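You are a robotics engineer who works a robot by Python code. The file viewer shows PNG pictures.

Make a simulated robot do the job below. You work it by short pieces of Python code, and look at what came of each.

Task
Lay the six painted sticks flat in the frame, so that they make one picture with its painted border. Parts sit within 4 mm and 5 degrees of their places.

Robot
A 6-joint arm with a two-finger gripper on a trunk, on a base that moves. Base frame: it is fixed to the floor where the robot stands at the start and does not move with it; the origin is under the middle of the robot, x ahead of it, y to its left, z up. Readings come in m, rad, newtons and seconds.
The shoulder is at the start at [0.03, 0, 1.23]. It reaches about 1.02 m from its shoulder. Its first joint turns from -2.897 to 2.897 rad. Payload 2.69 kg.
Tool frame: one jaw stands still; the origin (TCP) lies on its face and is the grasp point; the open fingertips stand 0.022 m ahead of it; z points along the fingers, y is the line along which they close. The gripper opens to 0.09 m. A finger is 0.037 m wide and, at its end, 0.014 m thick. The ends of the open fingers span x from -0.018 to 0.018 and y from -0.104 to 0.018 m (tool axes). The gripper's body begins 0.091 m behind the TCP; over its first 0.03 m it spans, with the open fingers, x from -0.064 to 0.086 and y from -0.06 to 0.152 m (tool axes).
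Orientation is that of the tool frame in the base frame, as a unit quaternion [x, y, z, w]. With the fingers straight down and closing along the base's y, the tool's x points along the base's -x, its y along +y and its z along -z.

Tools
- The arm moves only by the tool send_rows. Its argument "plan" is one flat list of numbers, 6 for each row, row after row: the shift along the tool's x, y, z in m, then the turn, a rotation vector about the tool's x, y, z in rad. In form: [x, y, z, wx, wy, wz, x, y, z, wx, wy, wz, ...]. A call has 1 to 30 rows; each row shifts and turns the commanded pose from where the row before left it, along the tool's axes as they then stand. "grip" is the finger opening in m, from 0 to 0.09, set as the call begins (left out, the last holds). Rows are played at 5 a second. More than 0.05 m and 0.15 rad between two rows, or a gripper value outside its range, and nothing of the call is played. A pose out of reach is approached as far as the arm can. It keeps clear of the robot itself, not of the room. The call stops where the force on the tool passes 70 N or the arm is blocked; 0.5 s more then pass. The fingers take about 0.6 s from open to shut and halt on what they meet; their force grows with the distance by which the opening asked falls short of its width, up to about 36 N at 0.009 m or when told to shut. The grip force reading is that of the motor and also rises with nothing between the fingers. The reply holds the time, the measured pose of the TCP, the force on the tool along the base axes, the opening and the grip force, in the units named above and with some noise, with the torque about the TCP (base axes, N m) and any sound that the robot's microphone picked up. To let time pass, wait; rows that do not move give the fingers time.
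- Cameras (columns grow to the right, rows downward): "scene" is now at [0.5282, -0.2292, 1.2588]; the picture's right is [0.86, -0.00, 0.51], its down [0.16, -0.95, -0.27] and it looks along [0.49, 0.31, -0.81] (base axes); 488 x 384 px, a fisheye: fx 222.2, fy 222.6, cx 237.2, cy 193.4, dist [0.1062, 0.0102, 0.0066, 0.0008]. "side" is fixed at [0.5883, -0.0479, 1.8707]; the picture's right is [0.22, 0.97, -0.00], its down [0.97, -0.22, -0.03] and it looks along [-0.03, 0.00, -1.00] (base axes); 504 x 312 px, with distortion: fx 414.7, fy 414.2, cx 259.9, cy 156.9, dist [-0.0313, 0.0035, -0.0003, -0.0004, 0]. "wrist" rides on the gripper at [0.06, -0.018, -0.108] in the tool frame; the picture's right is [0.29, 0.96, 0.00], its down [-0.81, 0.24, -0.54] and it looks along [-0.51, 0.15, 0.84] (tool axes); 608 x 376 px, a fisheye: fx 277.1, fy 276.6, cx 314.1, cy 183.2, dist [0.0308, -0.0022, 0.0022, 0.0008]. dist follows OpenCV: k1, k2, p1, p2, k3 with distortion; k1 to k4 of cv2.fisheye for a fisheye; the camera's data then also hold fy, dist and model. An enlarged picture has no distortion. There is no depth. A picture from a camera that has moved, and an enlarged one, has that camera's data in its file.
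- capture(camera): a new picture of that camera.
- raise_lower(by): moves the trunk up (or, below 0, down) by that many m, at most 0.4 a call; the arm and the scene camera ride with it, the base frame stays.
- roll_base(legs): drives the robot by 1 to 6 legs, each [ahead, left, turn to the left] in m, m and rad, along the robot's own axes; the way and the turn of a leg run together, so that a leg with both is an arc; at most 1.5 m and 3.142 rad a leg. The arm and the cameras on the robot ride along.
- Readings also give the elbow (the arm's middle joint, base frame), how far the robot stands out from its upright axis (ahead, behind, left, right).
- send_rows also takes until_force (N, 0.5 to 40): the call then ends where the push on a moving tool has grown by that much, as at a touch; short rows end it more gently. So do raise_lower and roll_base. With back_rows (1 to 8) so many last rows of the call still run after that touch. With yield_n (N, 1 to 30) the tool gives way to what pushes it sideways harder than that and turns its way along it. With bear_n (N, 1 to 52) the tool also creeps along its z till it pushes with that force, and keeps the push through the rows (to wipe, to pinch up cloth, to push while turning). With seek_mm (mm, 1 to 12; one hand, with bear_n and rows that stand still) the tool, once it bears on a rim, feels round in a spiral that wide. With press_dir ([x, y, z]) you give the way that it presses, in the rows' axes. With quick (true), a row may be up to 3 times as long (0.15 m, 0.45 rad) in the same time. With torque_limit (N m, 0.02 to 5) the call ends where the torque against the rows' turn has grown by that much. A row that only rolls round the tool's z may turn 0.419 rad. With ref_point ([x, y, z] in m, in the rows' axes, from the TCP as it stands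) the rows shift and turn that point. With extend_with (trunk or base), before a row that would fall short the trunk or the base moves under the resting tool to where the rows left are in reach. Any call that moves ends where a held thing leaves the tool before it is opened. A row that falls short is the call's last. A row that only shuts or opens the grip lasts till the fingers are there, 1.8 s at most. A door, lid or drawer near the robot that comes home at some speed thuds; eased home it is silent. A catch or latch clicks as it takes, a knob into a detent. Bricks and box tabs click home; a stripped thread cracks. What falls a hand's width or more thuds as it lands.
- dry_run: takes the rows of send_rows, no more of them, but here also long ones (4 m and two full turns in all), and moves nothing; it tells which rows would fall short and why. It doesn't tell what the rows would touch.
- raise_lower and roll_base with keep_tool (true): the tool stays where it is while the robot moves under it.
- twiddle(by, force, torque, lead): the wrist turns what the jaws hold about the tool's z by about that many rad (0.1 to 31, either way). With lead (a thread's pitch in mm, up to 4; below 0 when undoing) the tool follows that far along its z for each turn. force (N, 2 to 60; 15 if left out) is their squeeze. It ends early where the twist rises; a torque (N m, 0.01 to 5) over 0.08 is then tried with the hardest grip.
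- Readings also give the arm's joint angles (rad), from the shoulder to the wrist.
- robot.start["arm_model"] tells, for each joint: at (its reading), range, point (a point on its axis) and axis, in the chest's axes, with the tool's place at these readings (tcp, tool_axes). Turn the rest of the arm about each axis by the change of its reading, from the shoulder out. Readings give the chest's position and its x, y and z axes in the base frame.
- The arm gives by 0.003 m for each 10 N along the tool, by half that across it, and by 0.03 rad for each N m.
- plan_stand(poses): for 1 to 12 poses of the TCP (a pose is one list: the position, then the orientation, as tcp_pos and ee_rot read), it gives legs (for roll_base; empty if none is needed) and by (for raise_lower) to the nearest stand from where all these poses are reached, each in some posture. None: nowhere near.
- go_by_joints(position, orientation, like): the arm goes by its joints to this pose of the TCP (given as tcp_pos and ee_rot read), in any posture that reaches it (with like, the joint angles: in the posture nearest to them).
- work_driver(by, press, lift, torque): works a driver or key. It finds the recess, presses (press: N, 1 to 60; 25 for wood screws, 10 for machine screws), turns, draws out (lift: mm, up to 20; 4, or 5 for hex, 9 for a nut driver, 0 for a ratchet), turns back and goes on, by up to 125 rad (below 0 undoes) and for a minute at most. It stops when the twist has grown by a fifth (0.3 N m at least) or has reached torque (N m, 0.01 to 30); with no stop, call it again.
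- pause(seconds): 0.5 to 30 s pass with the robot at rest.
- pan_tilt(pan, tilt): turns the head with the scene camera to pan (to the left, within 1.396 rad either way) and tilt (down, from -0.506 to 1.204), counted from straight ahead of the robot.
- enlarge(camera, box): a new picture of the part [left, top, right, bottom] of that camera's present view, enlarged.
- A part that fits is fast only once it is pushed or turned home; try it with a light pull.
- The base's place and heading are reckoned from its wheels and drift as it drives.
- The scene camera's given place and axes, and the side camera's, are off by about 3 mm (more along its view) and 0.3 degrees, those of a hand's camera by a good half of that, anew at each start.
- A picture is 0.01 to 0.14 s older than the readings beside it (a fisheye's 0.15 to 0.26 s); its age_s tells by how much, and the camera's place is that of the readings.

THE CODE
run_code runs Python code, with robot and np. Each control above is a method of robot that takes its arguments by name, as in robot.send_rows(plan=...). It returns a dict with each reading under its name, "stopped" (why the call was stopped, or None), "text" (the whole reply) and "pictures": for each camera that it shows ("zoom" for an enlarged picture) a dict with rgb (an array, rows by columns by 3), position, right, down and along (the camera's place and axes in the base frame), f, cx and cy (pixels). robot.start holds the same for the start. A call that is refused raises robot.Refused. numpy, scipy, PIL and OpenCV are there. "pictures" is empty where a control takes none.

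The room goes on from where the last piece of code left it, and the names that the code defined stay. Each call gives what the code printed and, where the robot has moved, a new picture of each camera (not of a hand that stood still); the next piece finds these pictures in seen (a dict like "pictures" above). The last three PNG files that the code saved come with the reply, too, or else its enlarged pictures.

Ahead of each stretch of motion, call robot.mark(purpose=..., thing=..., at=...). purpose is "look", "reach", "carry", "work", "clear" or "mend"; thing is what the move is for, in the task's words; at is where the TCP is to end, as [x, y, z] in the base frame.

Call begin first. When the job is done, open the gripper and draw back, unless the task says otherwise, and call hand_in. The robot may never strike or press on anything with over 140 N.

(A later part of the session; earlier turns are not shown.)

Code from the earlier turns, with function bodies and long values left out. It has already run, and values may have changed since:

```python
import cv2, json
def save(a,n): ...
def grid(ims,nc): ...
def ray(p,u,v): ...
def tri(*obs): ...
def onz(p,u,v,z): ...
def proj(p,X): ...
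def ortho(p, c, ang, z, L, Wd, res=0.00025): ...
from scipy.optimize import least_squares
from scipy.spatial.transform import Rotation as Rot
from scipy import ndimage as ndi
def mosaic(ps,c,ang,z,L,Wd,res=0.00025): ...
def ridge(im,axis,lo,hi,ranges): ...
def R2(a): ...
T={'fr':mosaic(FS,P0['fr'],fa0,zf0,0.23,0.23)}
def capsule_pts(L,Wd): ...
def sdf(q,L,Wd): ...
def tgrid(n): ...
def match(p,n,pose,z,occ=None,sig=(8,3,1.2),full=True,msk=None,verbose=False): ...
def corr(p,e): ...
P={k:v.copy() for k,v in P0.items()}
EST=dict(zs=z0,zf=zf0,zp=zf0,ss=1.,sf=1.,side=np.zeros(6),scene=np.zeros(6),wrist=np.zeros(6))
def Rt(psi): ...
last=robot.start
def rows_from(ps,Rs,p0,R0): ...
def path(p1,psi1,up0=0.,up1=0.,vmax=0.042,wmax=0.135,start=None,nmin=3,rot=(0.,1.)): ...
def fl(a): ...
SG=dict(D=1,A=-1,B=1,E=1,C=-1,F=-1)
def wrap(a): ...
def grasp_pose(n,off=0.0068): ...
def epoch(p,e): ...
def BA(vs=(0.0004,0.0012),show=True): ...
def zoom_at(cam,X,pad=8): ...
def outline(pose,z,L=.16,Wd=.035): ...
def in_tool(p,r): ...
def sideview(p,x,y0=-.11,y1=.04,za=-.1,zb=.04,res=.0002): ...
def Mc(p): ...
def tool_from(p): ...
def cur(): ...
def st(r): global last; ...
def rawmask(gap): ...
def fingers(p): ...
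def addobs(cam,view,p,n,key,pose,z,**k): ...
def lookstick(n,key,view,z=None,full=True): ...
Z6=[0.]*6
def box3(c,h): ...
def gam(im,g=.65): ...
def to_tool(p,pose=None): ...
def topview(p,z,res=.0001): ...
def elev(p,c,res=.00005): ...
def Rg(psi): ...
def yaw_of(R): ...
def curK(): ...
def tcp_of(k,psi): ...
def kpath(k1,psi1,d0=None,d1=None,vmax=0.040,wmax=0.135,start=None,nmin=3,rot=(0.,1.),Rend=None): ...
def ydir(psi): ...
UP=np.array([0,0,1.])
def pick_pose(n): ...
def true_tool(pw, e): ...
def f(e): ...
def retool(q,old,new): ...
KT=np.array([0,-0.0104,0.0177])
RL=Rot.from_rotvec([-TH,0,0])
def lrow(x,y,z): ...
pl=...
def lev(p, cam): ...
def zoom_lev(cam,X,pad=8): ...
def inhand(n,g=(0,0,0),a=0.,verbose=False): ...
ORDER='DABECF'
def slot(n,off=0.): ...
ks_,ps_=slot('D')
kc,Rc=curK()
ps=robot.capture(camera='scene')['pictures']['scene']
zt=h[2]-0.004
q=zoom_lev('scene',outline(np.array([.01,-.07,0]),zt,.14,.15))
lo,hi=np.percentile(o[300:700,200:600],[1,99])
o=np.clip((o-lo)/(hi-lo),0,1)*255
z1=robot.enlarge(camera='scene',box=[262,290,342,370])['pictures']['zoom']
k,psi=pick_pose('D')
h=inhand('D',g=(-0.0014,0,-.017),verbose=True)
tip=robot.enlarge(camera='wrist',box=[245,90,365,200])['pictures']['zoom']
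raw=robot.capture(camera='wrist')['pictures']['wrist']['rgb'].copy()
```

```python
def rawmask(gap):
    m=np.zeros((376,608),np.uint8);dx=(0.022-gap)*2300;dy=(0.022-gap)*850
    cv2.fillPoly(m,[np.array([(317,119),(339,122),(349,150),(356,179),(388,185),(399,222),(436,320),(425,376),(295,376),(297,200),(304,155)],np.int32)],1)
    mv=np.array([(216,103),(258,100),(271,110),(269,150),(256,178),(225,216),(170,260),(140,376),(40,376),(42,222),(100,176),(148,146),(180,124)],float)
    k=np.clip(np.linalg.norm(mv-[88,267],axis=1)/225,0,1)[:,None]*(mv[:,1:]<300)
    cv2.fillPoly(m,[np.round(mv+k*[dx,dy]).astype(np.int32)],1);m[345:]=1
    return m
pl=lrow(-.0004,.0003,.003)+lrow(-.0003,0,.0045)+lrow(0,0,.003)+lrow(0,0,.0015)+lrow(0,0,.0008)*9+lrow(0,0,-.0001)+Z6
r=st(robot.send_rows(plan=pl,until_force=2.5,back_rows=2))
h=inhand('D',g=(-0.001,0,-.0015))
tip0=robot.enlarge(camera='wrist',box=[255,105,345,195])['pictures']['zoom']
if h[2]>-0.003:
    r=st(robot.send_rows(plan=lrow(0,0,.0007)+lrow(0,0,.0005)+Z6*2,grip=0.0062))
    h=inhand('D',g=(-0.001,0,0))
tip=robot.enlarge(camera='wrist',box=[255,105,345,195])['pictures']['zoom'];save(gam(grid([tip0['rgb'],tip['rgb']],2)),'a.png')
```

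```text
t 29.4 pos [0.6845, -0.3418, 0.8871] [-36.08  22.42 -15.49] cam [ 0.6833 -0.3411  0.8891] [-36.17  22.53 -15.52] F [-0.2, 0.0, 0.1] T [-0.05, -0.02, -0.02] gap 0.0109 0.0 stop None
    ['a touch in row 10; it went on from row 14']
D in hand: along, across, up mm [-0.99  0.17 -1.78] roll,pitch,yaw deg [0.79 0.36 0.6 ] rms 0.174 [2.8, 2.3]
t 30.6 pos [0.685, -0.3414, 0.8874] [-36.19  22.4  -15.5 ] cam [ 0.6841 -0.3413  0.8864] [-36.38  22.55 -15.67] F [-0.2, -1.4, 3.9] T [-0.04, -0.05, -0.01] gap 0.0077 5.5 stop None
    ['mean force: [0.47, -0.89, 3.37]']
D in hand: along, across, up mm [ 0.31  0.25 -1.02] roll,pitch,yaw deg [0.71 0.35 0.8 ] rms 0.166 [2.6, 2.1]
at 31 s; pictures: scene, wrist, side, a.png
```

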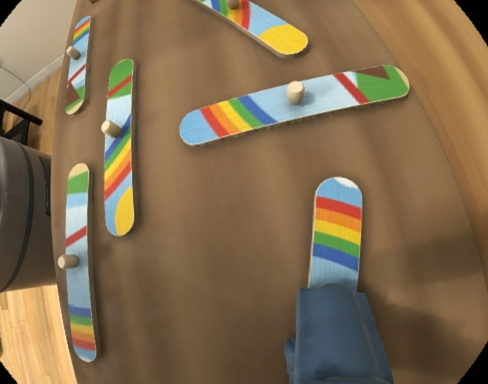

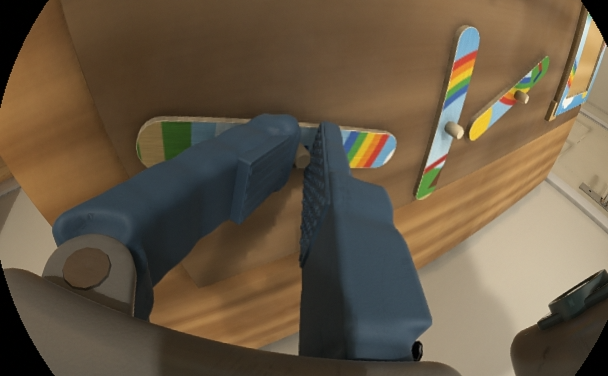

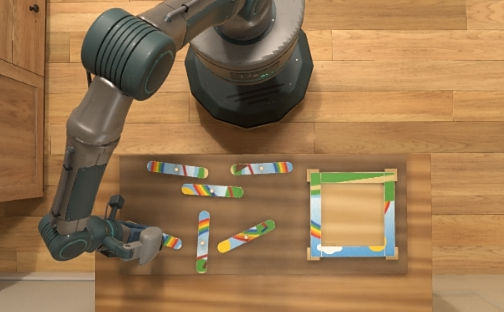

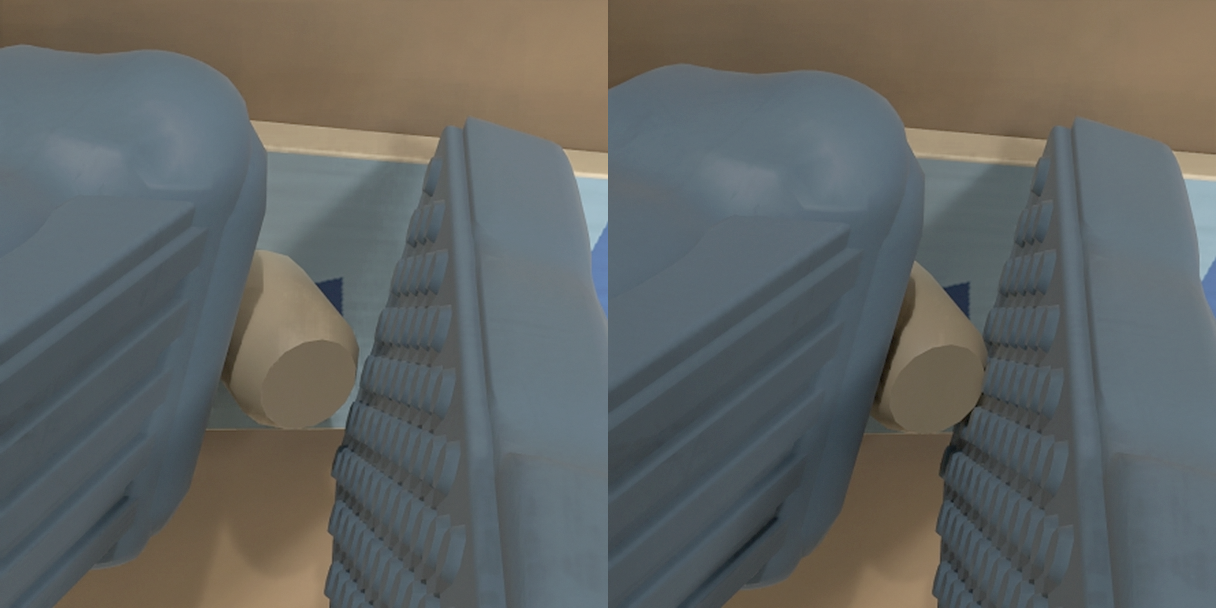

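```python
robot.mark(purpose='carry',thing='first painted stick (cloud side)',at=tcp_of(ks_,ps_))
r=st(robot.send_rows(plan=lrow(0,0,-.001)+lrow(0,0,-.002)+lrow(0,0,-.003)+lrow(0,0,-.002)+Z6*2))
try: h=inhand('D',g=(0,0,-.001 if r['finger_force']>1 else -.008),verbose=True)
except Exception as e: print(e)
tip=robot.enlarge(camera='wrist',box=[255,105,345,195])['pictures']['zoom'];save(gam(tip['rgb']),'a.png')
```

```text
t 31.9 pos [0.683, -0.3422, 0.8941] [-36.29  22.41 -15.41] cam [ 0.6837 -0.3406  0.8946] [-36.12  22.56 -15.49] F [-0.2, 0.0, -0.3] T [-0.02, 0.0, 0.04] gap 0.0071 4.8 stop None
    ['mean force: [0.08, 0.26, -0.12]']
D shift [3.1906 0.1018] [ 0.0031 -0.0028  0.0546 -0.0131  0.0517  0.    ] err 25.4 4
no match wrist
D shift [1.9723 1.3261] [-0.0503 -0.0191  0.0191 -0.0503  0.      0.    ] err 2.6 4
D in hand: along, across, up mm [-0.27 -0.13 -7.44] roll,pitch,yaw deg [0.   0.   1.15] rms 0.0 [2.6]
at 32 s; pictures: scene, wrist, side, a.png
```

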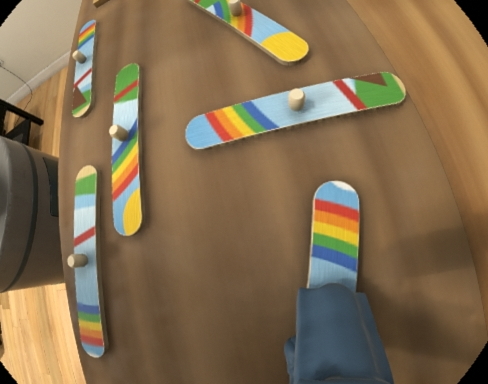

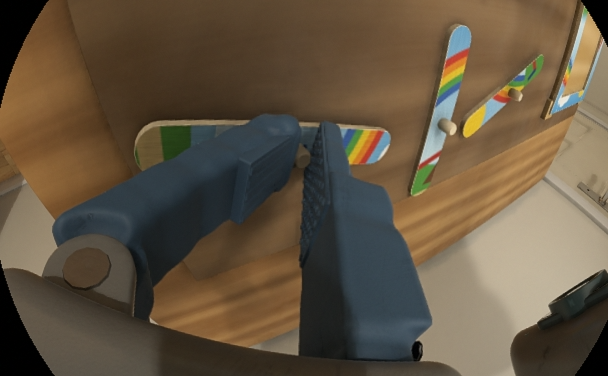

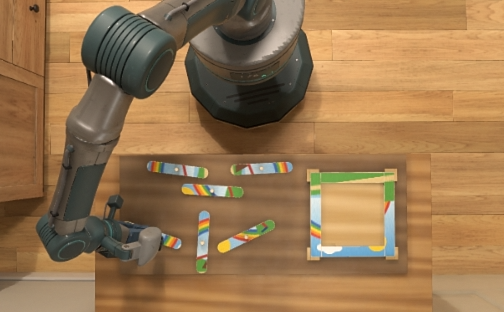

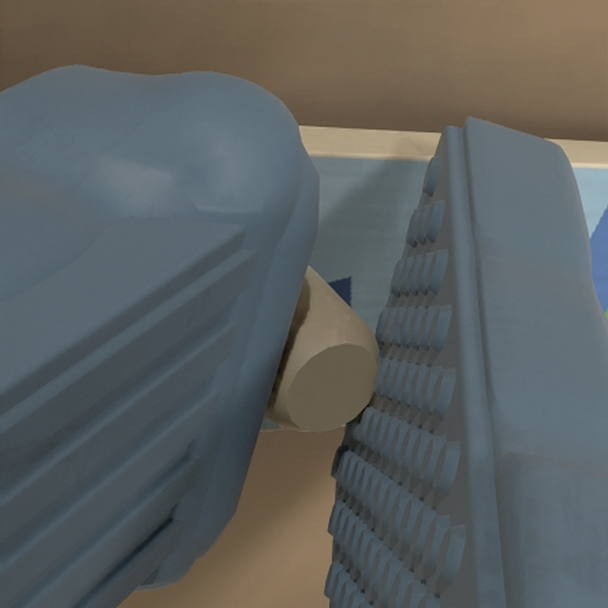

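```python
def in_frame(p,t,R):
    q=dict(p);Ri=R.inv();q['position']=Ri.apply(p['position']-t)
    for k in('right','down','along'):q[k]=Ri.apply(p[k])
    return q
def inhand(n,gs,verbose=False):
    a0=0 if SG[n]>0 else np.pi;Rz=Rot.from_euler('z',a0);gs=[np.r_[g,np.zeros(6-len(g))] for g in gs]
    ps={cam:zoom_lev(cam,outline(np.r_[gs[0][:2],gs[0][5]],gs[0][2]),12) for cam in('wrist','scene')};oc=fingers(ps['wrist']);best=None
    for x in gs:
        for it in range(2):
            ms=[]
            for cam,p in ps.items():
                try: m=match(in_frame(p,x[:3],Rot.from_rotvec(x[3:])*Rz),n,np.zeros(3),0.,occ=oc if cam=='wrist' else None,sig=(7,4,2) if it==0 else (2,1.2),full=cam=='wrist' and it>0,msk=(lambda q:q[...,0]*SG[n]>0.024) if cam=='scene' else None,verbose=verbose)
                except np.linalg.LinAlgError: m=None
                if m and m[2]<(6 if it else 15): ms.append((p,m))
            if not ms:break
            x0=x.copy()
            def f(x):
                R=Rot.from_rotvec(x[3:])*Rz;r=[]
                for p,m in ms:
                    X=R.apply(np.c_[m[0]*1.002,np.zeros(len(m[0]))])+x[:3]
                    r+= [np.cross(Xi-p['position'],ray(p,*uv)[1]) for Xi,uv in zip(X,m[1])]
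                return np.concatenate(r)*1e3
            s=least_squares(f,x,x_scale=1e-3);x=s.x
        if ms:
            sc=(-len(ms),sum(m[2] for p,m in ms))
            if best is None or sc<best[0]:best=(sc,x,np.std(s.fun),[round(m[2],1) for p,m in ms])
            if len(ms)==2 and np.std(s.fun)<.35:break
    if best is None: print('no match');return None
    x=best[1];print(n,'in hand: along, across, up mm',np.round(x[:3]*1e3,2),'roll,pitch,yaw deg',np.round(np.degrees(x[3:]),2),'rms',round(best[2],3),best[3])
    return x
h=inhand('D',[(-.001,0,-.0015,0,.08,.015),(-.001,0,-.0015,0,.05,.015),(-.001,0,-.0015,0,.11,.015)],verbose=True)
print(curK()[0])
```

```text
D shift [ 1.0496 -0.4067] [ 0.009   0.0019 -0.0019  0.009   0.      0.    ] err 2.8 4
D shift [1.0976 0.6058] [-0.0025  0.0031 -0.0031 -0.0025  0.      0.    ] err 2.2 4
D shift [-0.0176 -0.2285] [ 0.0024 -0.0228 -0.0038  0.0107 -0.0012  0.    ] err 3.1 4
D shift [0.404 0.385] [-0.0051  0.0021 -0.0021 -0.0051  0.      0.    ] err 2.6 4
D in hand: along, across, up mm [-0.25  0.16 -1.33] roll,pitch,yaw deg [1.24 4.28 0.93] rms 0.182 [3.1, 2.6]
[ 0.683  -0.3416  0.8741]
at 32 s; pictures: 207_zoom.png, 209_zoom.png
```

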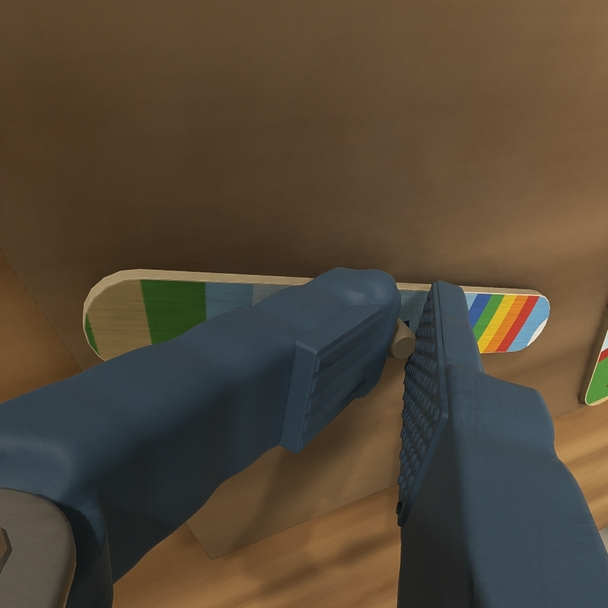

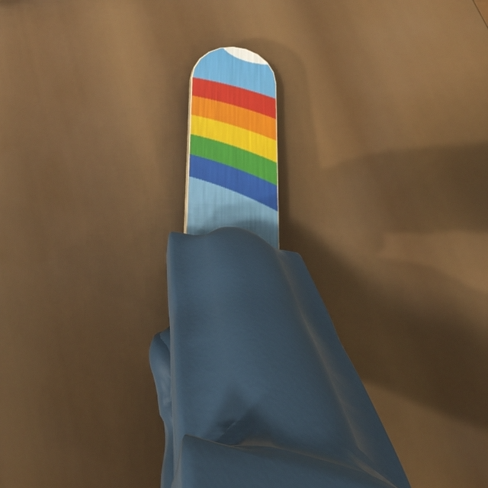

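```python
r=st(robot.send_rows(plan=lrow(0,0,-.003)+lrow(0,0,-.006)+lrow(0,0,-.004)+Z6*2))
h=inhand('D',[h,h+[0,0,0,0,.04,0],(0,0,-.021)])
tip=robot.enlarge(camera='wrist',box=[255,105,345,195])['pictures']['zoom'];save(gam(tip['rgb']),'a.png')
```

```text
t 33.2 pos [0.6834, -0.342, 0.9082] [-36.29  22.41 -15.41] cam [ 0.6842 -0.3417  0.9091] [-36.24  22.63 -15.6 ] F [0.5, -0.2, 0.2] T [0.0, 0.05, 0.0] gap 0.0071 4.3 stop None
    ['mean force: [-0.12, 0.14, -0.31]']
D in hand: along, across, up mm [-0.23  0.13 -1.35] roll,pitch,yaw deg [1.34 4.26 0.95] rms 0.168 [3.0, 2.8]
at 33 s; pictures: scene, wrist, side, a.png
```

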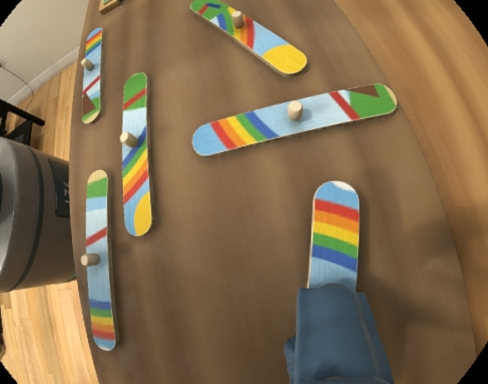

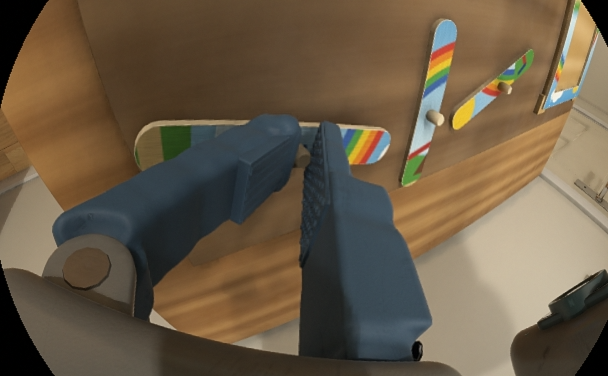

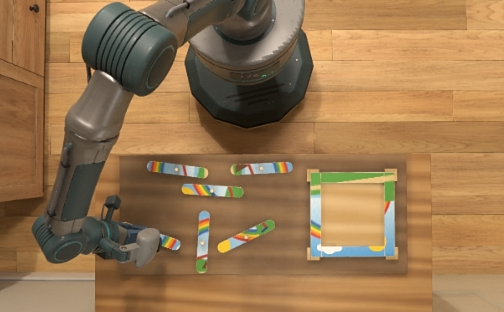

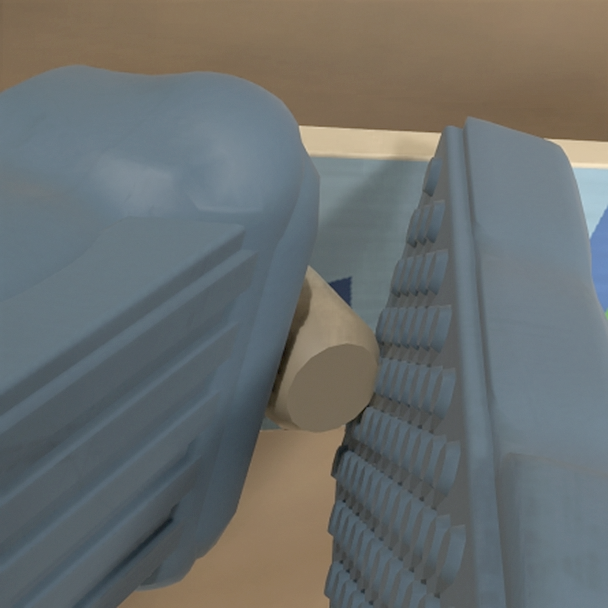

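```python
ALV=np.array([[0,1,0],[1,0,0],[0,0,-1.]])@RL.as_matrix()  # tool -> level
RLV=Rot.from_matrix(ALV)
HB=np.radians([0.7,0.35,0])   # what a flat stick reads
def carry_plan(n,h,off,up,**k):
    c,ps=slot(n,off);ps=ps-h[5];X=ydir(ps);Y=np.cross(UP,X)
    return kpath(c+UP*(up-h[2])-X*h[0]-Y*h[1],ps,Rend=-X*(h[3]-HB[0])-Y*(h[4]-HB[1]),**k)
def heights(pl):
    p,R=cur();o=[]
    for w in np.reshape(pl,(-1,6)):
        p=p+R.apply(w[:3]);R=R*Rot.from_rotvec(w[3:]);o.append(p+R.apply(KT))
    return np.array(o)
def occ_raw(cam,p,h=None,extra=()):
    if cam=='wrist':
        m=rawmask(last['finger_gap']);cv2.fillPoly(m,[np.array([(0,262),(60,275),(200,325),(470,362),(470,376),(0,376)],np.int32),np.array([(505,376),(507,332),(560,280),(608,258),(608,376)],np.int32)],1)
    else:
        m=np.zeros((384,488),np.uint8);cv2.fillPoly(m,[np.array([(295,284),(335,279),(372,289),(399,384),(281,384),(281,340)],np.int32)],1)
    m|=cv2.dilate((p['rgb'].max(-1)<8).astype(np.uint8),np.ones((9,9)))
    if h is not None:
        q=capsule_pts(.152,.027)[0];X=np.r_[np.c_[q,np.zeros(len(q))],np.c_[q,np.full(len(q),-.0045)]]
        cv2.fillPoly(m,[cv2.convexHull(proj(p,Rot.from_rotvec(h[3:]).apply(X)+h[:3]).astype(np.int32))],1)
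    for X in extra: cv2.fillPoly(m,[cv2.convexHull(proj(p,X).astype(np.int32))],1)
    return m>0
def world_to_lev(c,ang):
    k,R=curK();RW=RLV*R.inv()
    return np.r_[RW.apply(np.array(c)-k),(RW*Rot.from_euler('z',ang)).as_rotvec()]
def rawpose(n,x,h=None,sig=(12,6,3),scale=1.003,verbose=False,fixtilt=None):
    ps={c:lev(robot.capture(camera=c)['pictures'][c],c) for c in('wrist','scene')};oc={c:occ_raw(c,p,h) for c,p in ps.items()}
    for it in range(3):
        ms=[]
        for cam,p in ps.items():
            try: m=match(in_frame(p,x[:3],Rot.from_rotvec(x[3:])),n,np.zeros(3),0.,occ=oc[cam],sig=sig if it==0 else (3,2),full=it>0,verbose=verbose)
            except np.linalg.LinAlgError: m=None
            if m and m[2]<(9 if it==2 else 20): ms.append((p,m))
        if not ms: print('no match',n);return None
        def f(x):
            R=Rot.from_rotvec(x[3:]);r=[]
            for p,m in ms:
                X=R.apply(np.c_[m[0]*scale,np.zeros(len(m[0]))])+x[:3]
                r+= [np.cross(Xi-p['position'],ray(p,*uv)[1]) for Xi,uv in zip(X,m[1])]
            return np.concatenate(r)*1e3
        s=least_squares(f,x,x_scale=1e-3);x=s.x
    print(n,'seen: rms',round(np.std(s.fun),3),[(round(m[2],1),len(m[0])) for p,m in ms])
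    return x
def seeframe(h=None,verbose=False):
    x0=world_to_lev(np.r_[P['fr'][:2],EST['zf']],P['fr'][2]);x=rawpose('fr',x0,h,verbose=verbose)
    if x is not None: print('  frame vs expected mm',np.round((x[:3]-x0[:3])*1e3,2),np.round(np.degrees((Rot.from_rotvec(x[3:])*Rot.from_rotvec(x0[3:]).inv()).as_rotvec()),2))
    return x
def rel(n,h,fx):
    Rf=Rot.from_rotvec(fx[3:]);t=Rf.inv().apply(h[:3]-fx[:3]);R=Rf.inv()*Rot.from_rotvec(h[3:])*Rot.from_euler('z',0 if SG[n]>0 else np.pi)
    print('  ',n,'in frame mm',np.round(t*1e3,2),'deg',np.round(np.degrees(R.as_rotvec()),2));return np.r_[t,R.as_rotvec()]
pl=carry_plan('D',h,.004,.014,d0=UP*.05+[0,.03,0],d1=UP*.06,vmax=.032,wmax=.1)+Z6*2
print(heights(pl)[:,1:].T);d=robot.dry_run(plan=pl)['text'];print(d)
if 'every row' in d:
    r=st(robot.send_rows(plan=pl));print(r['joint angles'])
    h=inhand('D',[h]);fx=seeframe(h,True);rel('D',h,fx)
```

```text
[[-0.3378 -0.3214 -0.2946 -0.268  -0.2415 -0.2151 -0.1888 -0.1627 -0.1366 -0.1106 -0.0847 -0.0588 -0.033  -0.0073  0.0183  0.0436  0.0683  0.0805  0.0818
   0.0818  0.0818]
 [ 0.894   0.9032  0.9117  0.9174  0.9215  0.9246  0.9269  0.9286  0.9296  0.93    0.9298  0.929   0.9275  0.925   0.9213  0.9158  0.9062  0.8946  0.8888
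   0.8888  0.8888]]
every row is in reach
t 38.2 pos [0.7289, 0.0821, 0.9051] [-101.34   -7.63  -30.3 ] cam [0.7287 0.0821 0.9078] [-101.19   -7.6   -30.37] F [-0.3, 0.0, 0.4] T [0.0, 0.01, -0.01] gap 0.0071 4.3 stop None
    ['mean force: [-0.28, 0.03, 0.06]']
[-0.258, 0.283, 0.0, 2.075, -0.733, 0.393, 2.691]
D in hand: along, across, up mm [ 0.44 -1.43 -3.13] roll,pitch,yaw deg [1.85 3.3  1.9 ] rms 0.189 [4.7, 2.6]
fr shift [3.1456 1.2452] [-0.007   0.0032 -0.0032 -0.007   0.      0.    ] err 7.5 3
fr shift [5.2562 1.2388] [-0.0067  0.0021 -0.0021 -0.0067  0.      0.    ] err 7.6 5
fr shift [-0.1868  0.0643] [ 0.0059 -0.0024 -0.0019  0.0098  0.0051 -0.0029] err 7.8 3
fr shift [0.289  0.2161] [ 0.0025 -0.0016  0.0008  0.0015 -0.001   0.0005] err 9.0 5
fr shift [-0.1033 -0.1555] [ 0.0057 -0.0026 -0.0007  0.0097  0.0053 -0.0026] err 7.8 3
fr shift [0.33   0.0791] [ 0.0036 -0.002   0.0009  0.0023 -0.0002  0.0004] err 9.0 5
fr seen: rms 0.262 [(7.8, 3), (9.0, 5)]
  frame vs expected mm [ 4.46  1.61 -1.77] [ 0.1  -0.1  -0.23]
   D in frame mm [ -3.39 -62.68  12.38] deg [ 0.87 -0.8   1.42]
at 38 s; pictures: scene, wrist, side, 225_zoom.png, 227_zoom.png
```

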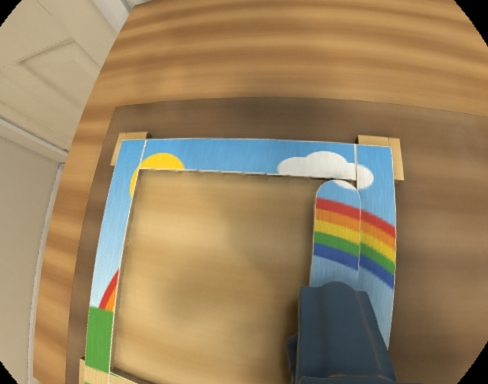

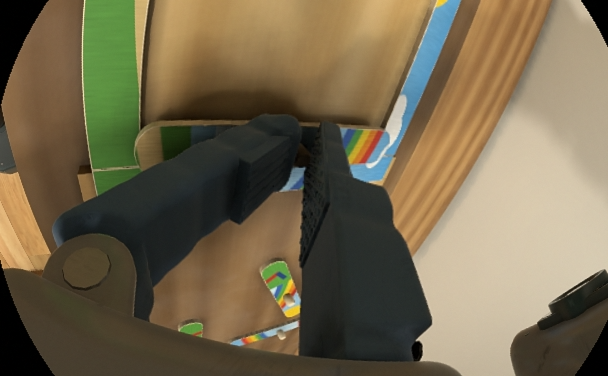

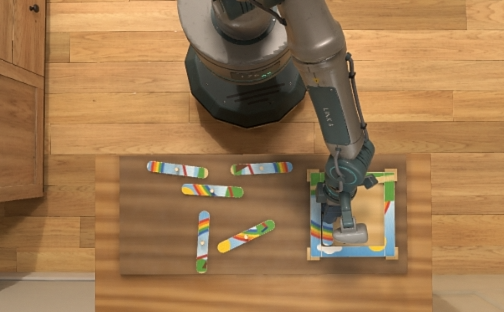

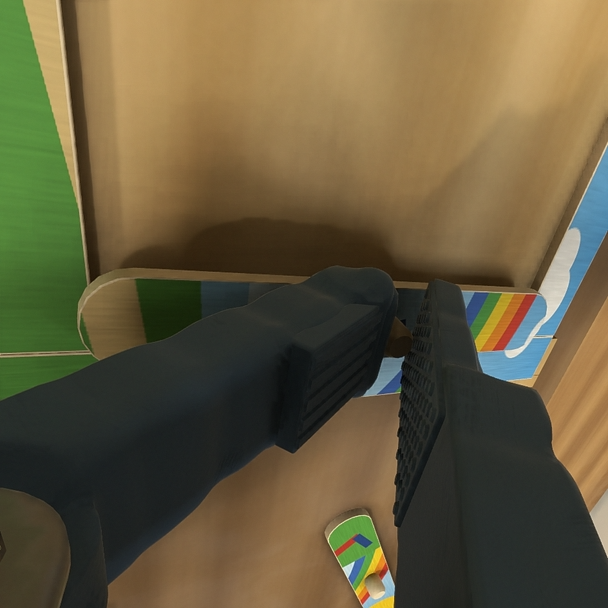

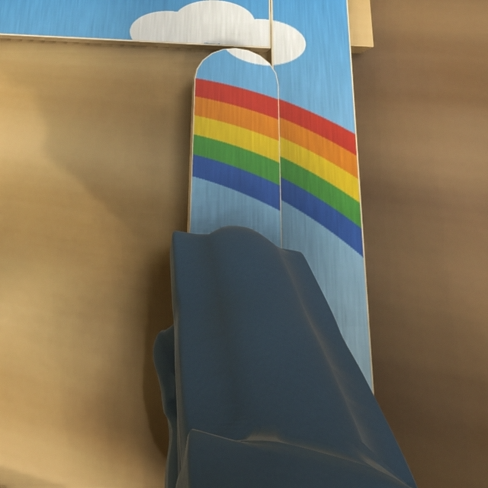

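```python
def model_pts(n):
    if n=='fr':
        pts=[];ns=[]
        for t in np.linspace(-.072,.072,37):
            for s in(1,-1):
                pts+=[[t,s*FI],[s*FI,t],[t,s*FO],[s*FO,t]];ns+=[[0,-s],[-s,0],[0,s],[s,0]]
        return np.array(pts),np.array(ns,float)
    return capsule_pts(SL,SW)
FI,FO,SL,SW=.0770,.1008,.1495,.0244
def edges(n,p,x,occfun,rng=.0012):
    pts,ns=model_pts(n);q=in_frame(p,x[:3],Rot.from_rotvec(x[3:]));t=np.arange(-rng-.0006,rng,.00005);im=p['rgb'].astype(np.float32);H,Wd=im.shape[:2];out=[]
    Q=pts[:,None]+t[None,:,None]*ns[:,None];uv=proj(q,np.concatenate([Q,np.zeros(Q.shape[:2]+(1,))],-1)).astype(np.float32)
    tg=np.c_[-ns[:,1],ns[:,0]];pr=0
    for o in(-.0003,0,.0003):
        u=proj(q,np.concatenate([Q+o*tg[:,None],np.zeros(Q.shape[:2]+(1,))],-1)).astype(np.float32);pr=pr+cv2.remap(im,u[...,0],u[...,1],cv2.INTER_LINEAR)/3
    ok=(uv[...,0]>2).all(1)&(uv[...,0]<Wd-3).all(1)&(uv[...,1]>2).all(1)&(uv[...,1]<H-3).all(1)&((np.c_[pts,np.zeros(len(pts))]-q['position'])@q['along']>0)
    ok&=~occfun(Rot.from_rotvec(x[3:]).apply(np.c_[pts,np.zeros(len(pts))])+x[:3])
    th,tw=T[n].shape[:2];ins=pts-ns*.0012;tc=T[n][np.round((th-1)/2-ins[:,1]/.00025).astype(int),np.round((tw-1)/2+ins[:,0]/.00025).astype(int)].astype(float)
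    rim=np.array([235,215,175.])
    for i in np.nonzero(ok)[0]:
        w=np.log(rim+10)-np.log(tc[i]+10)
        if np.linalg.norm(w)<.38: continue
        L=np.log(pr[i]+10);L=L-L[:10].mean(0);s=L@w/(w@w);g=ndi.gaussian_filter1d(s,1.5,order=1,mode='nearest')
        if s.max()<.3: continue
        k=np.argmax(s>.25);lo=max(k-4,1);hi=min(k+7,len(t)-1)
        if k<12 or hi<=lo or np.linalg.norm(L[:max(k-6,1)],axis=1).max()>.16: continue
        k=lo+np.argmax(g[lo:hi]);dk=np.clip(.5*(g[k-1]-g[k+1])/(g[k-1]-2*g[k]+g[k+1]-1e-9),-1,1)
        e=pts[i]+(t[k]+dk*.00005)*ns[i];X=Rot.from_rotvec(x[3:]).apply([*e,0])+x[:3]
        out.append([*p['position'],*(X-p['position']),*pts[i],*ns[i]])
    return np.array(out).reshape(-1,10)
def eres(E,x):
    Ri=Rot.from_rotvec(x[3:]).inv();o=Ri.apply(E[:,:3]-x[:3]);d=Ri.apply(E[:,3:6]);Y=o-d*o[:,2:]/d[:,2:]
    return ((Y[:,:2]-E[:,6:8])*E[:,8:]).sum(1)*1e3
def tiles(n,x,h=None,extra=()):
    R=Rot.from_rotvec(x[3:]);out=[]
    regs=[(a*.055,b*.055,.1,.1) for a in(-1,1) for b in(-1,1)] if n=='fr' else [(-.042,0,.075,.03),(.042,0,.075,.03)]
    for cam in('wrist','scene'):
        raw=lev(robot.capture(camera=cam)['pictures'][cam],cam);oc=occ_raw(cam,raw,h,extra)
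        def occfun(X,raw=raw,oc=oc):
            uv=np.round(proj(raw,X)).astype(int);bad=(uv[:,0]<4)|(uv[:,1]<4)|(uv[:,0]>oc.shape[1]-5)|(uv[:,1]>oc.shape[0]-5)
            return bad|oc[np.clip(uv[:,1],0,oc.shape[0]-1),np.clip(uv[:,0],0,oc.shape[1]-1)]
        for a,b,L,Wd in regs:
            X=R.apply(outline(np.array([a,b,0]),0,L,Wd))+x[:3]
            if occfun(X).all():continue
            p=zoom_lev(cam,X,2)
            if p is not None:
                def of(X,a=a,b=b,occfun=occfun):
                    Y=R.inv().apply(X-x[:3]);return occfun(X)|(Y[:,0]*a<0)|(Y[:,1]*b<0)
                out.append((p,of))
    return out
def refine(n,x,h=None,prior=(2,2,2,.5,.5,1),extra=(),rngs=(.0014,.0008),keep=None):
    ts=tiles(n,x,h,extra);x0=np.array(x,float);w=np.r_[np.array(prior[:3])*1e-3,np.radians(prior[3:])]
    for rng in rngs:
        Es=[edges(n,p,x,of,rng) for p,of in ts];E=np.concatenate(Es)
        s=least_squares(lambda x:np.r_[eres(E,x)/.1,2*(x-x0)/w],x,x_scale=1e-3,loss='soft_l1');x=s.x
    r=eres(E,x);print(' ',n,'edges',[len(e) for e in Es],'med',np.round(np.median(abs(r)),3),'pose mm',np.round(x[:3]*1e3,2),'deg',np.round(Rot.from_rotvec(x[3:]).as_euler('zxy',degrees=True)[[1,2,0]],2))
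    if keep is not None: keep[:]=[ts,Es]
    return x
def overlay(ts,Es,n,x):
    ims=[]
    for (p,of),E in zip(ts,Es):
        im=np.ascontiguousarray(gam(p['rgb'],.8));pts=model_pts(n)[0]
        for u in proj(p,Rot.from_rotvec(x[3:]).apply(np.c_[pts,np.zeros(len(pts))])+x[:3]):
            if abs(u).max()<2000: cv2.circle(im,tuple(np.round(u).astype(int).tolist()),1,(255,0,255),-1)
        for u in proj(p,E[:,:3]+E[:,3:6]): cv2.circle(im,tuple(np.round(u).astype(int).tolist()),3,(0,0,0),1)
        ims.append(im)
    return ims
hprev=np.r_[-.00023,.00013,-.00135,np.radians([1.3,4.26,.95])]
k1=[];k2=[]
h=refine('D',hprev,keep=k1);fx=refine('fr',fx,h,keep=k2);rel('D',h,fx)
for E in k2[1]:
    r=eres(E,fx);print([(tuple(nn),'in' if io else 'out',round(float(np.median(r[m])),2)) for nn in([1,0],[-1,0],[0,1],[0,-1]) for io in(1,0) for m in [(E[:,8:]@nn>.9)&((abs(E[:,6:8]).max(1)<.09)==io)] if m.sum()>2])
for E in k1[1]:
    r=eres(E,h);print([(tuple(nn),round(float(np.median(r[m])),2)) for nn in([1,0],[-1,0],[0,1],[0,-1]) for m in [(E[:,8:]@nn>.8)] if m.sum()>0])
save(grid(overlay(*k1,'D',h),3),'a.png');save(grid(overlay(*k2,'fr',fx),4),'b.png')
```

```text
D edges [15, 27, 38] med 0.084 pose mm [-0.21 -0.61 -2.31] deg [0.43 3.41 1.15]
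  fr edges [25, 25, 24, 0, 27, 38, 62] med 0.095 pose mm [  2.3   61.54 -14.76] deg [0.68 3.93 0.52]
   D in frame mm [ -3.91 -61.97  12.99] deg [-0.26 -0.51  0.63]
[((1, 0), 'in', -0.46), ((-1, 0), 'out', 0.64)]
[((1, 0), 'out', -0.07), ((-1, 0), 'in', -0.18)]
[((1, 0), 'out', -0.02), ((-1, 0), 'in', -0.21)]
[]
[((0, 1), 'out', -0.01), ((0, -1), 'in', 0.08)]
[((1, 0), 'out', 0.1), ((-1, 0), 'in', -0.25), ((0, -1), 'out', -0.2)]
[((1, 0), 'out', -0.06), ((-1, 0), 'in', -0.13), ((0, 1), 'out', -0.01), ((0, -1), 'in', 0.02)]
[((-1, 0), 0.27), ((0, 1), -0.04)]
[((1, 0), -0.19), ((0, 1), 0.04), ((0, -1), 0.11)]
[((1, 0), 0.36), ((0, 1), -0.07), ((0, -1), -0.06)]
at 38 s; pictures: a.png
```

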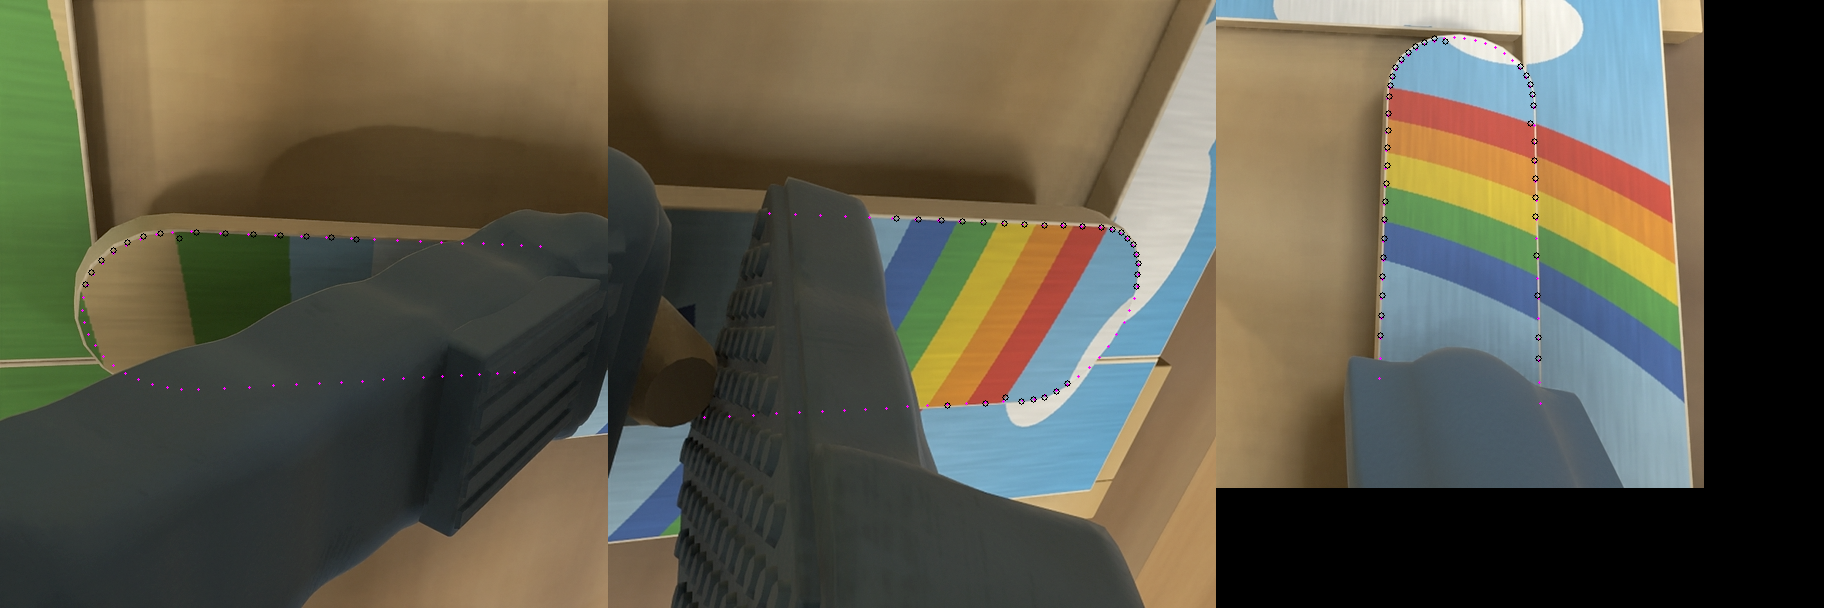

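```python
def rows_rel(n,h,fx,targets):
    """rows that take the held stick through poses (x,y,z,rotvec) given in the frame's axes"""
    Rf=Rot.from_rotvec(fx[3:]);Rh=Rot.from_rotvec(h[3:])*Rot.from_euler('z',0 if SG[n]>0 else np.pi)
    t0=RLV.apply(-KT);ps=[];Rs=[]
    for g in targets:
        g=np.r_[g,np.zeros(6-len(g))];D=Rf*Rot.from_rotvec(g[3:])*Rh.inv();c=Rf.apply(g[:3])+fx[:3]
        ps.append(D.apply(t0-h[:3])+c);Rs.append(D*RLV)
    return rows_from(ps,Rs,t0,RLV)
e=rel('D',h,fx)
def blend(e,goal,ks,zs):
    goal=np.r_[goal,np.zeros(6-len(goal))];o=[]
    for k,z in zip(ks,zs): g=e+(goal-e)*k;g[2]=z;o.append(g)
    return o
goal=np.r_[0,-.0605,0,e[3]/2,e[4]/2,0]
zs=[.0115,.008,.005,.003,.0016]+[.0008-.0008*i for i in range(6)]
pl=rows_rel('D',h,fx,blend(e,goal,[.45,.9]+[1]*9,zs))+lrow(0,0,-.0005)+Z6
r=st(robot.send_rows(plan=pl,until_force=2,back_rows=2))
h=refine('D',h,keep=k1);fx=seeframe(h);fx=refine('fr',fx,h,keep=k2);e=rel('D',h,fx)
save(grid(overlay(*k1,'D',h),3),'a.png')
```

```text
D in frame mm [ -3.91 -61.97  12.99] deg [-0.26 -0.51  0.63]
t 40.4 pos [0.7318, 0.0838, 0.8969] [-102.07   -8.12  -29.89] cam [0.7314 0.0831 0.8977] [-102.07   -8.25  -30.12] F [1.1, -0.3, -0.8] T [-0.01, 0.02, 0.05] gap 0.0071 4.3 stop None
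    ['a touch in row 6; it went on from row 12']
  D edges [15, 29, 40] med 0.076 pose mm [ 0.24 -0.56 -2.39] deg [0.33 1.41 1.08]
no match fr
Traceback (most recent call last):
  File "code34", line 19, in <module>
    h=refine('D',h,keep=k1);fx=seeframe(h);fx=refine('fr',fx,h,keep=k2);e=rel('D',h,fx)
                                              ~~~~~~^^^^^^^^^^^^^^^^^^^
  File "code33", line 53, in refine
    ts=tiles(n,x,h,extra);x0=np.array(x,float);w=np.r_[np.array(prior[:3])*1e-3,np.radians(prior[3:])]
  File "code33", line 36, in tiles
    R=Rot.from_rotvec(x[3:]);out=[]
                      ~^^^^
TypeError: 'NoneType' object is not subscriptable
at 40 s; pictures: scene, wrist, side, 261_zoom.png, 263_zoom.png, 266_zoom.png
```

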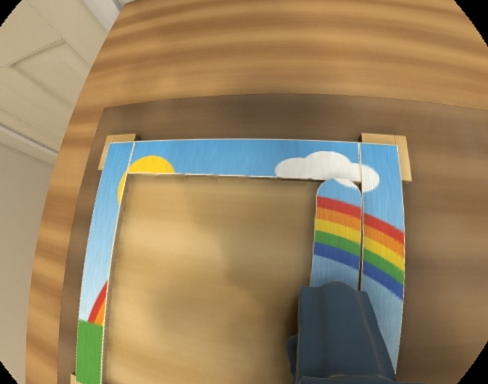

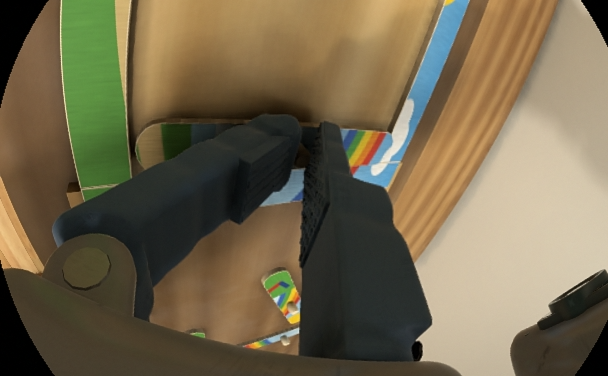

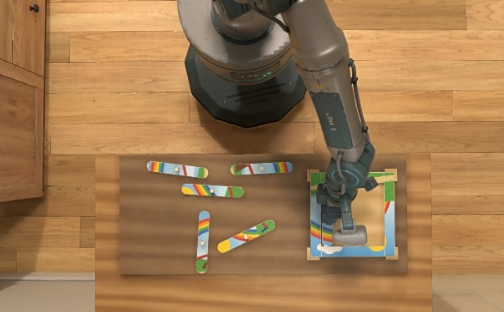

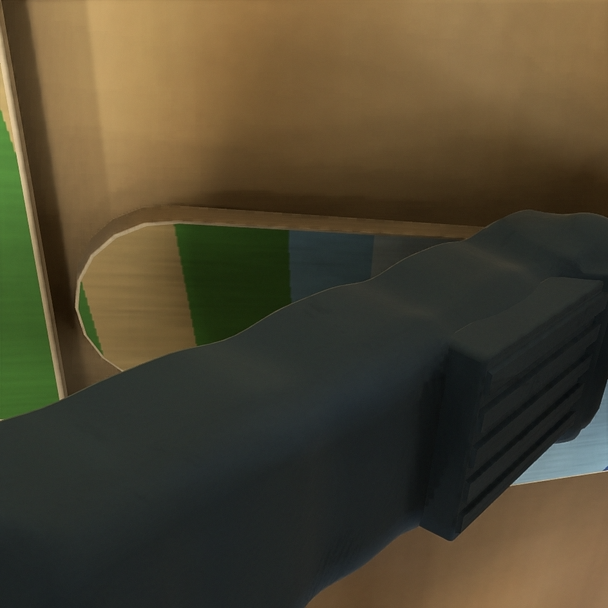

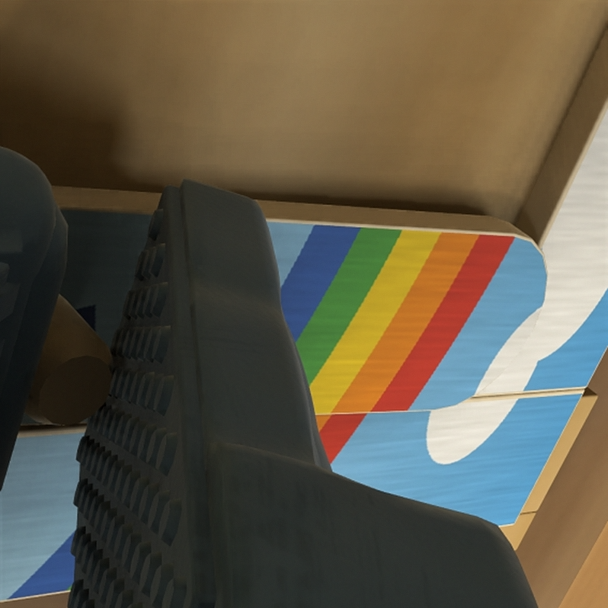

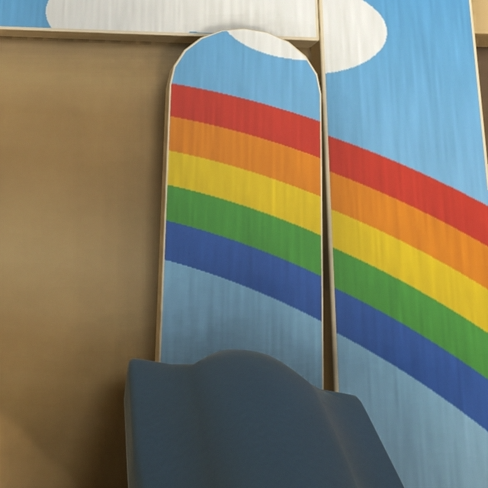

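```python
def rawpose(n,x,h=None,sig=(12,6,3),scale=1.003,verbose=False):
    ps={c:lev(robot.capture(camera=c)['pictures'][c],c) for c in('wrist','scene')};oc={c:occ_raw(c,p,h) for c,p in ps.items()};xi=np.array(x)
    for it in range(2):
        ms=[]
        for cam,p in ps.items():
            try: m=match(in_frame(p,x[:3],Rot.from_rotvec(x[3:])),n,np.zeros(3),0.,occ=oc[cam],sig=sig if it==0 else (3,2),full=False,verbose=verbose)
            except np.linalg.LinAlgError: m=None
            if m and m[2]<(14 if it else 22): ms.append((p,m))
        if not ms: print('no match',n);return None
        def f(x):
            R=Rot.from_rotvec(x[3:]);r=[]
            for p,m in ms:
                X=R.apply(np.c_[m[0]*scale,np.zeros(len(m[0]))])+x[:3]
                r+= [np.cross(Xi-p['position'],ray(p,*uv)[1]) for Xi,uv in zip(X,m[1])]
            return np.r_[np.concatenate(r)*1e3,(R*Rot.from_rotvec(xi[3:]).inv()).as_rotvec()[:2]*60]
        s=least_squares(f,x,x_scale=1e-3);x=s.x
    print(' ',n,'seen: rms',round(np.std(s.fun),3),[(round(m[2],1),len(m[0])) for p,m in ms])
    return x
fx=seeframe(h,True);fx=refine('fr',fx,h,keep=k2);e=rel('D',h,fx)
def planview(fx,y,z=0.,res=.0001):
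    R=Rot.from_rotvec(fx[3:]);ims=[]
    for cam,a in(('wrist',-.062),('wrist',.062),('scene',.062),('scene',-.062)):
        if cam=='scene' and R.apply([a,0,0])[0]<0: continue
        p=zoom_lev(cam,R.apply(outline(np.array([a,y,0]),z,.05,.05))+fx[:3],1)
        ims.append(gam(ortho(in_frame(p,fx[:3],R),[a,y],0,z,.055,.055,res),.75))
    return grid(ims,3)
save(grid([planview(fx,-.0635),planview(fx,-.0635,e[2])],1),'a.png')
r=robot.capture(camera='side')
```

```text
fr shift [1.1083 2.4365] [-0.0016  0.0039 -0.0039 -0.0016  0.      0.    ] err 9.1 3
fr shift [2.7714 2.213 ] [-0.0031  0.0026 -0.0026 -0.0031  0.      0.    ] err 8.3 5
fr shift [-0.635   0.1173] [ 0.0058  0.0003 -0.0003  0.0058  0.      0.    ] err 9.6 3
fr shift [ 0.4014 -0.0297] [ 0.0016 -0.0018  0.0018  0.0016  0.      0.    ] err 9.8 5
  fr seen: rms 0.251 [(9.6, 3), (9.8, 5)]
  frame vs expected mm [ 2.25  2.47 -0.8 ] [ 0.05  0.17 -0.19]
  fr edges [21, 25, 23, 0, 25, 46, 63] med 0.083 pose mm [-2.83 60.73 -3.54] deg [0.76 3.85 1.62]
   D in frame mm [  1.25 -61.33   2.16] deg [-0.48 -2.43 -0.52]
at 40 s; pictures: a.png
```

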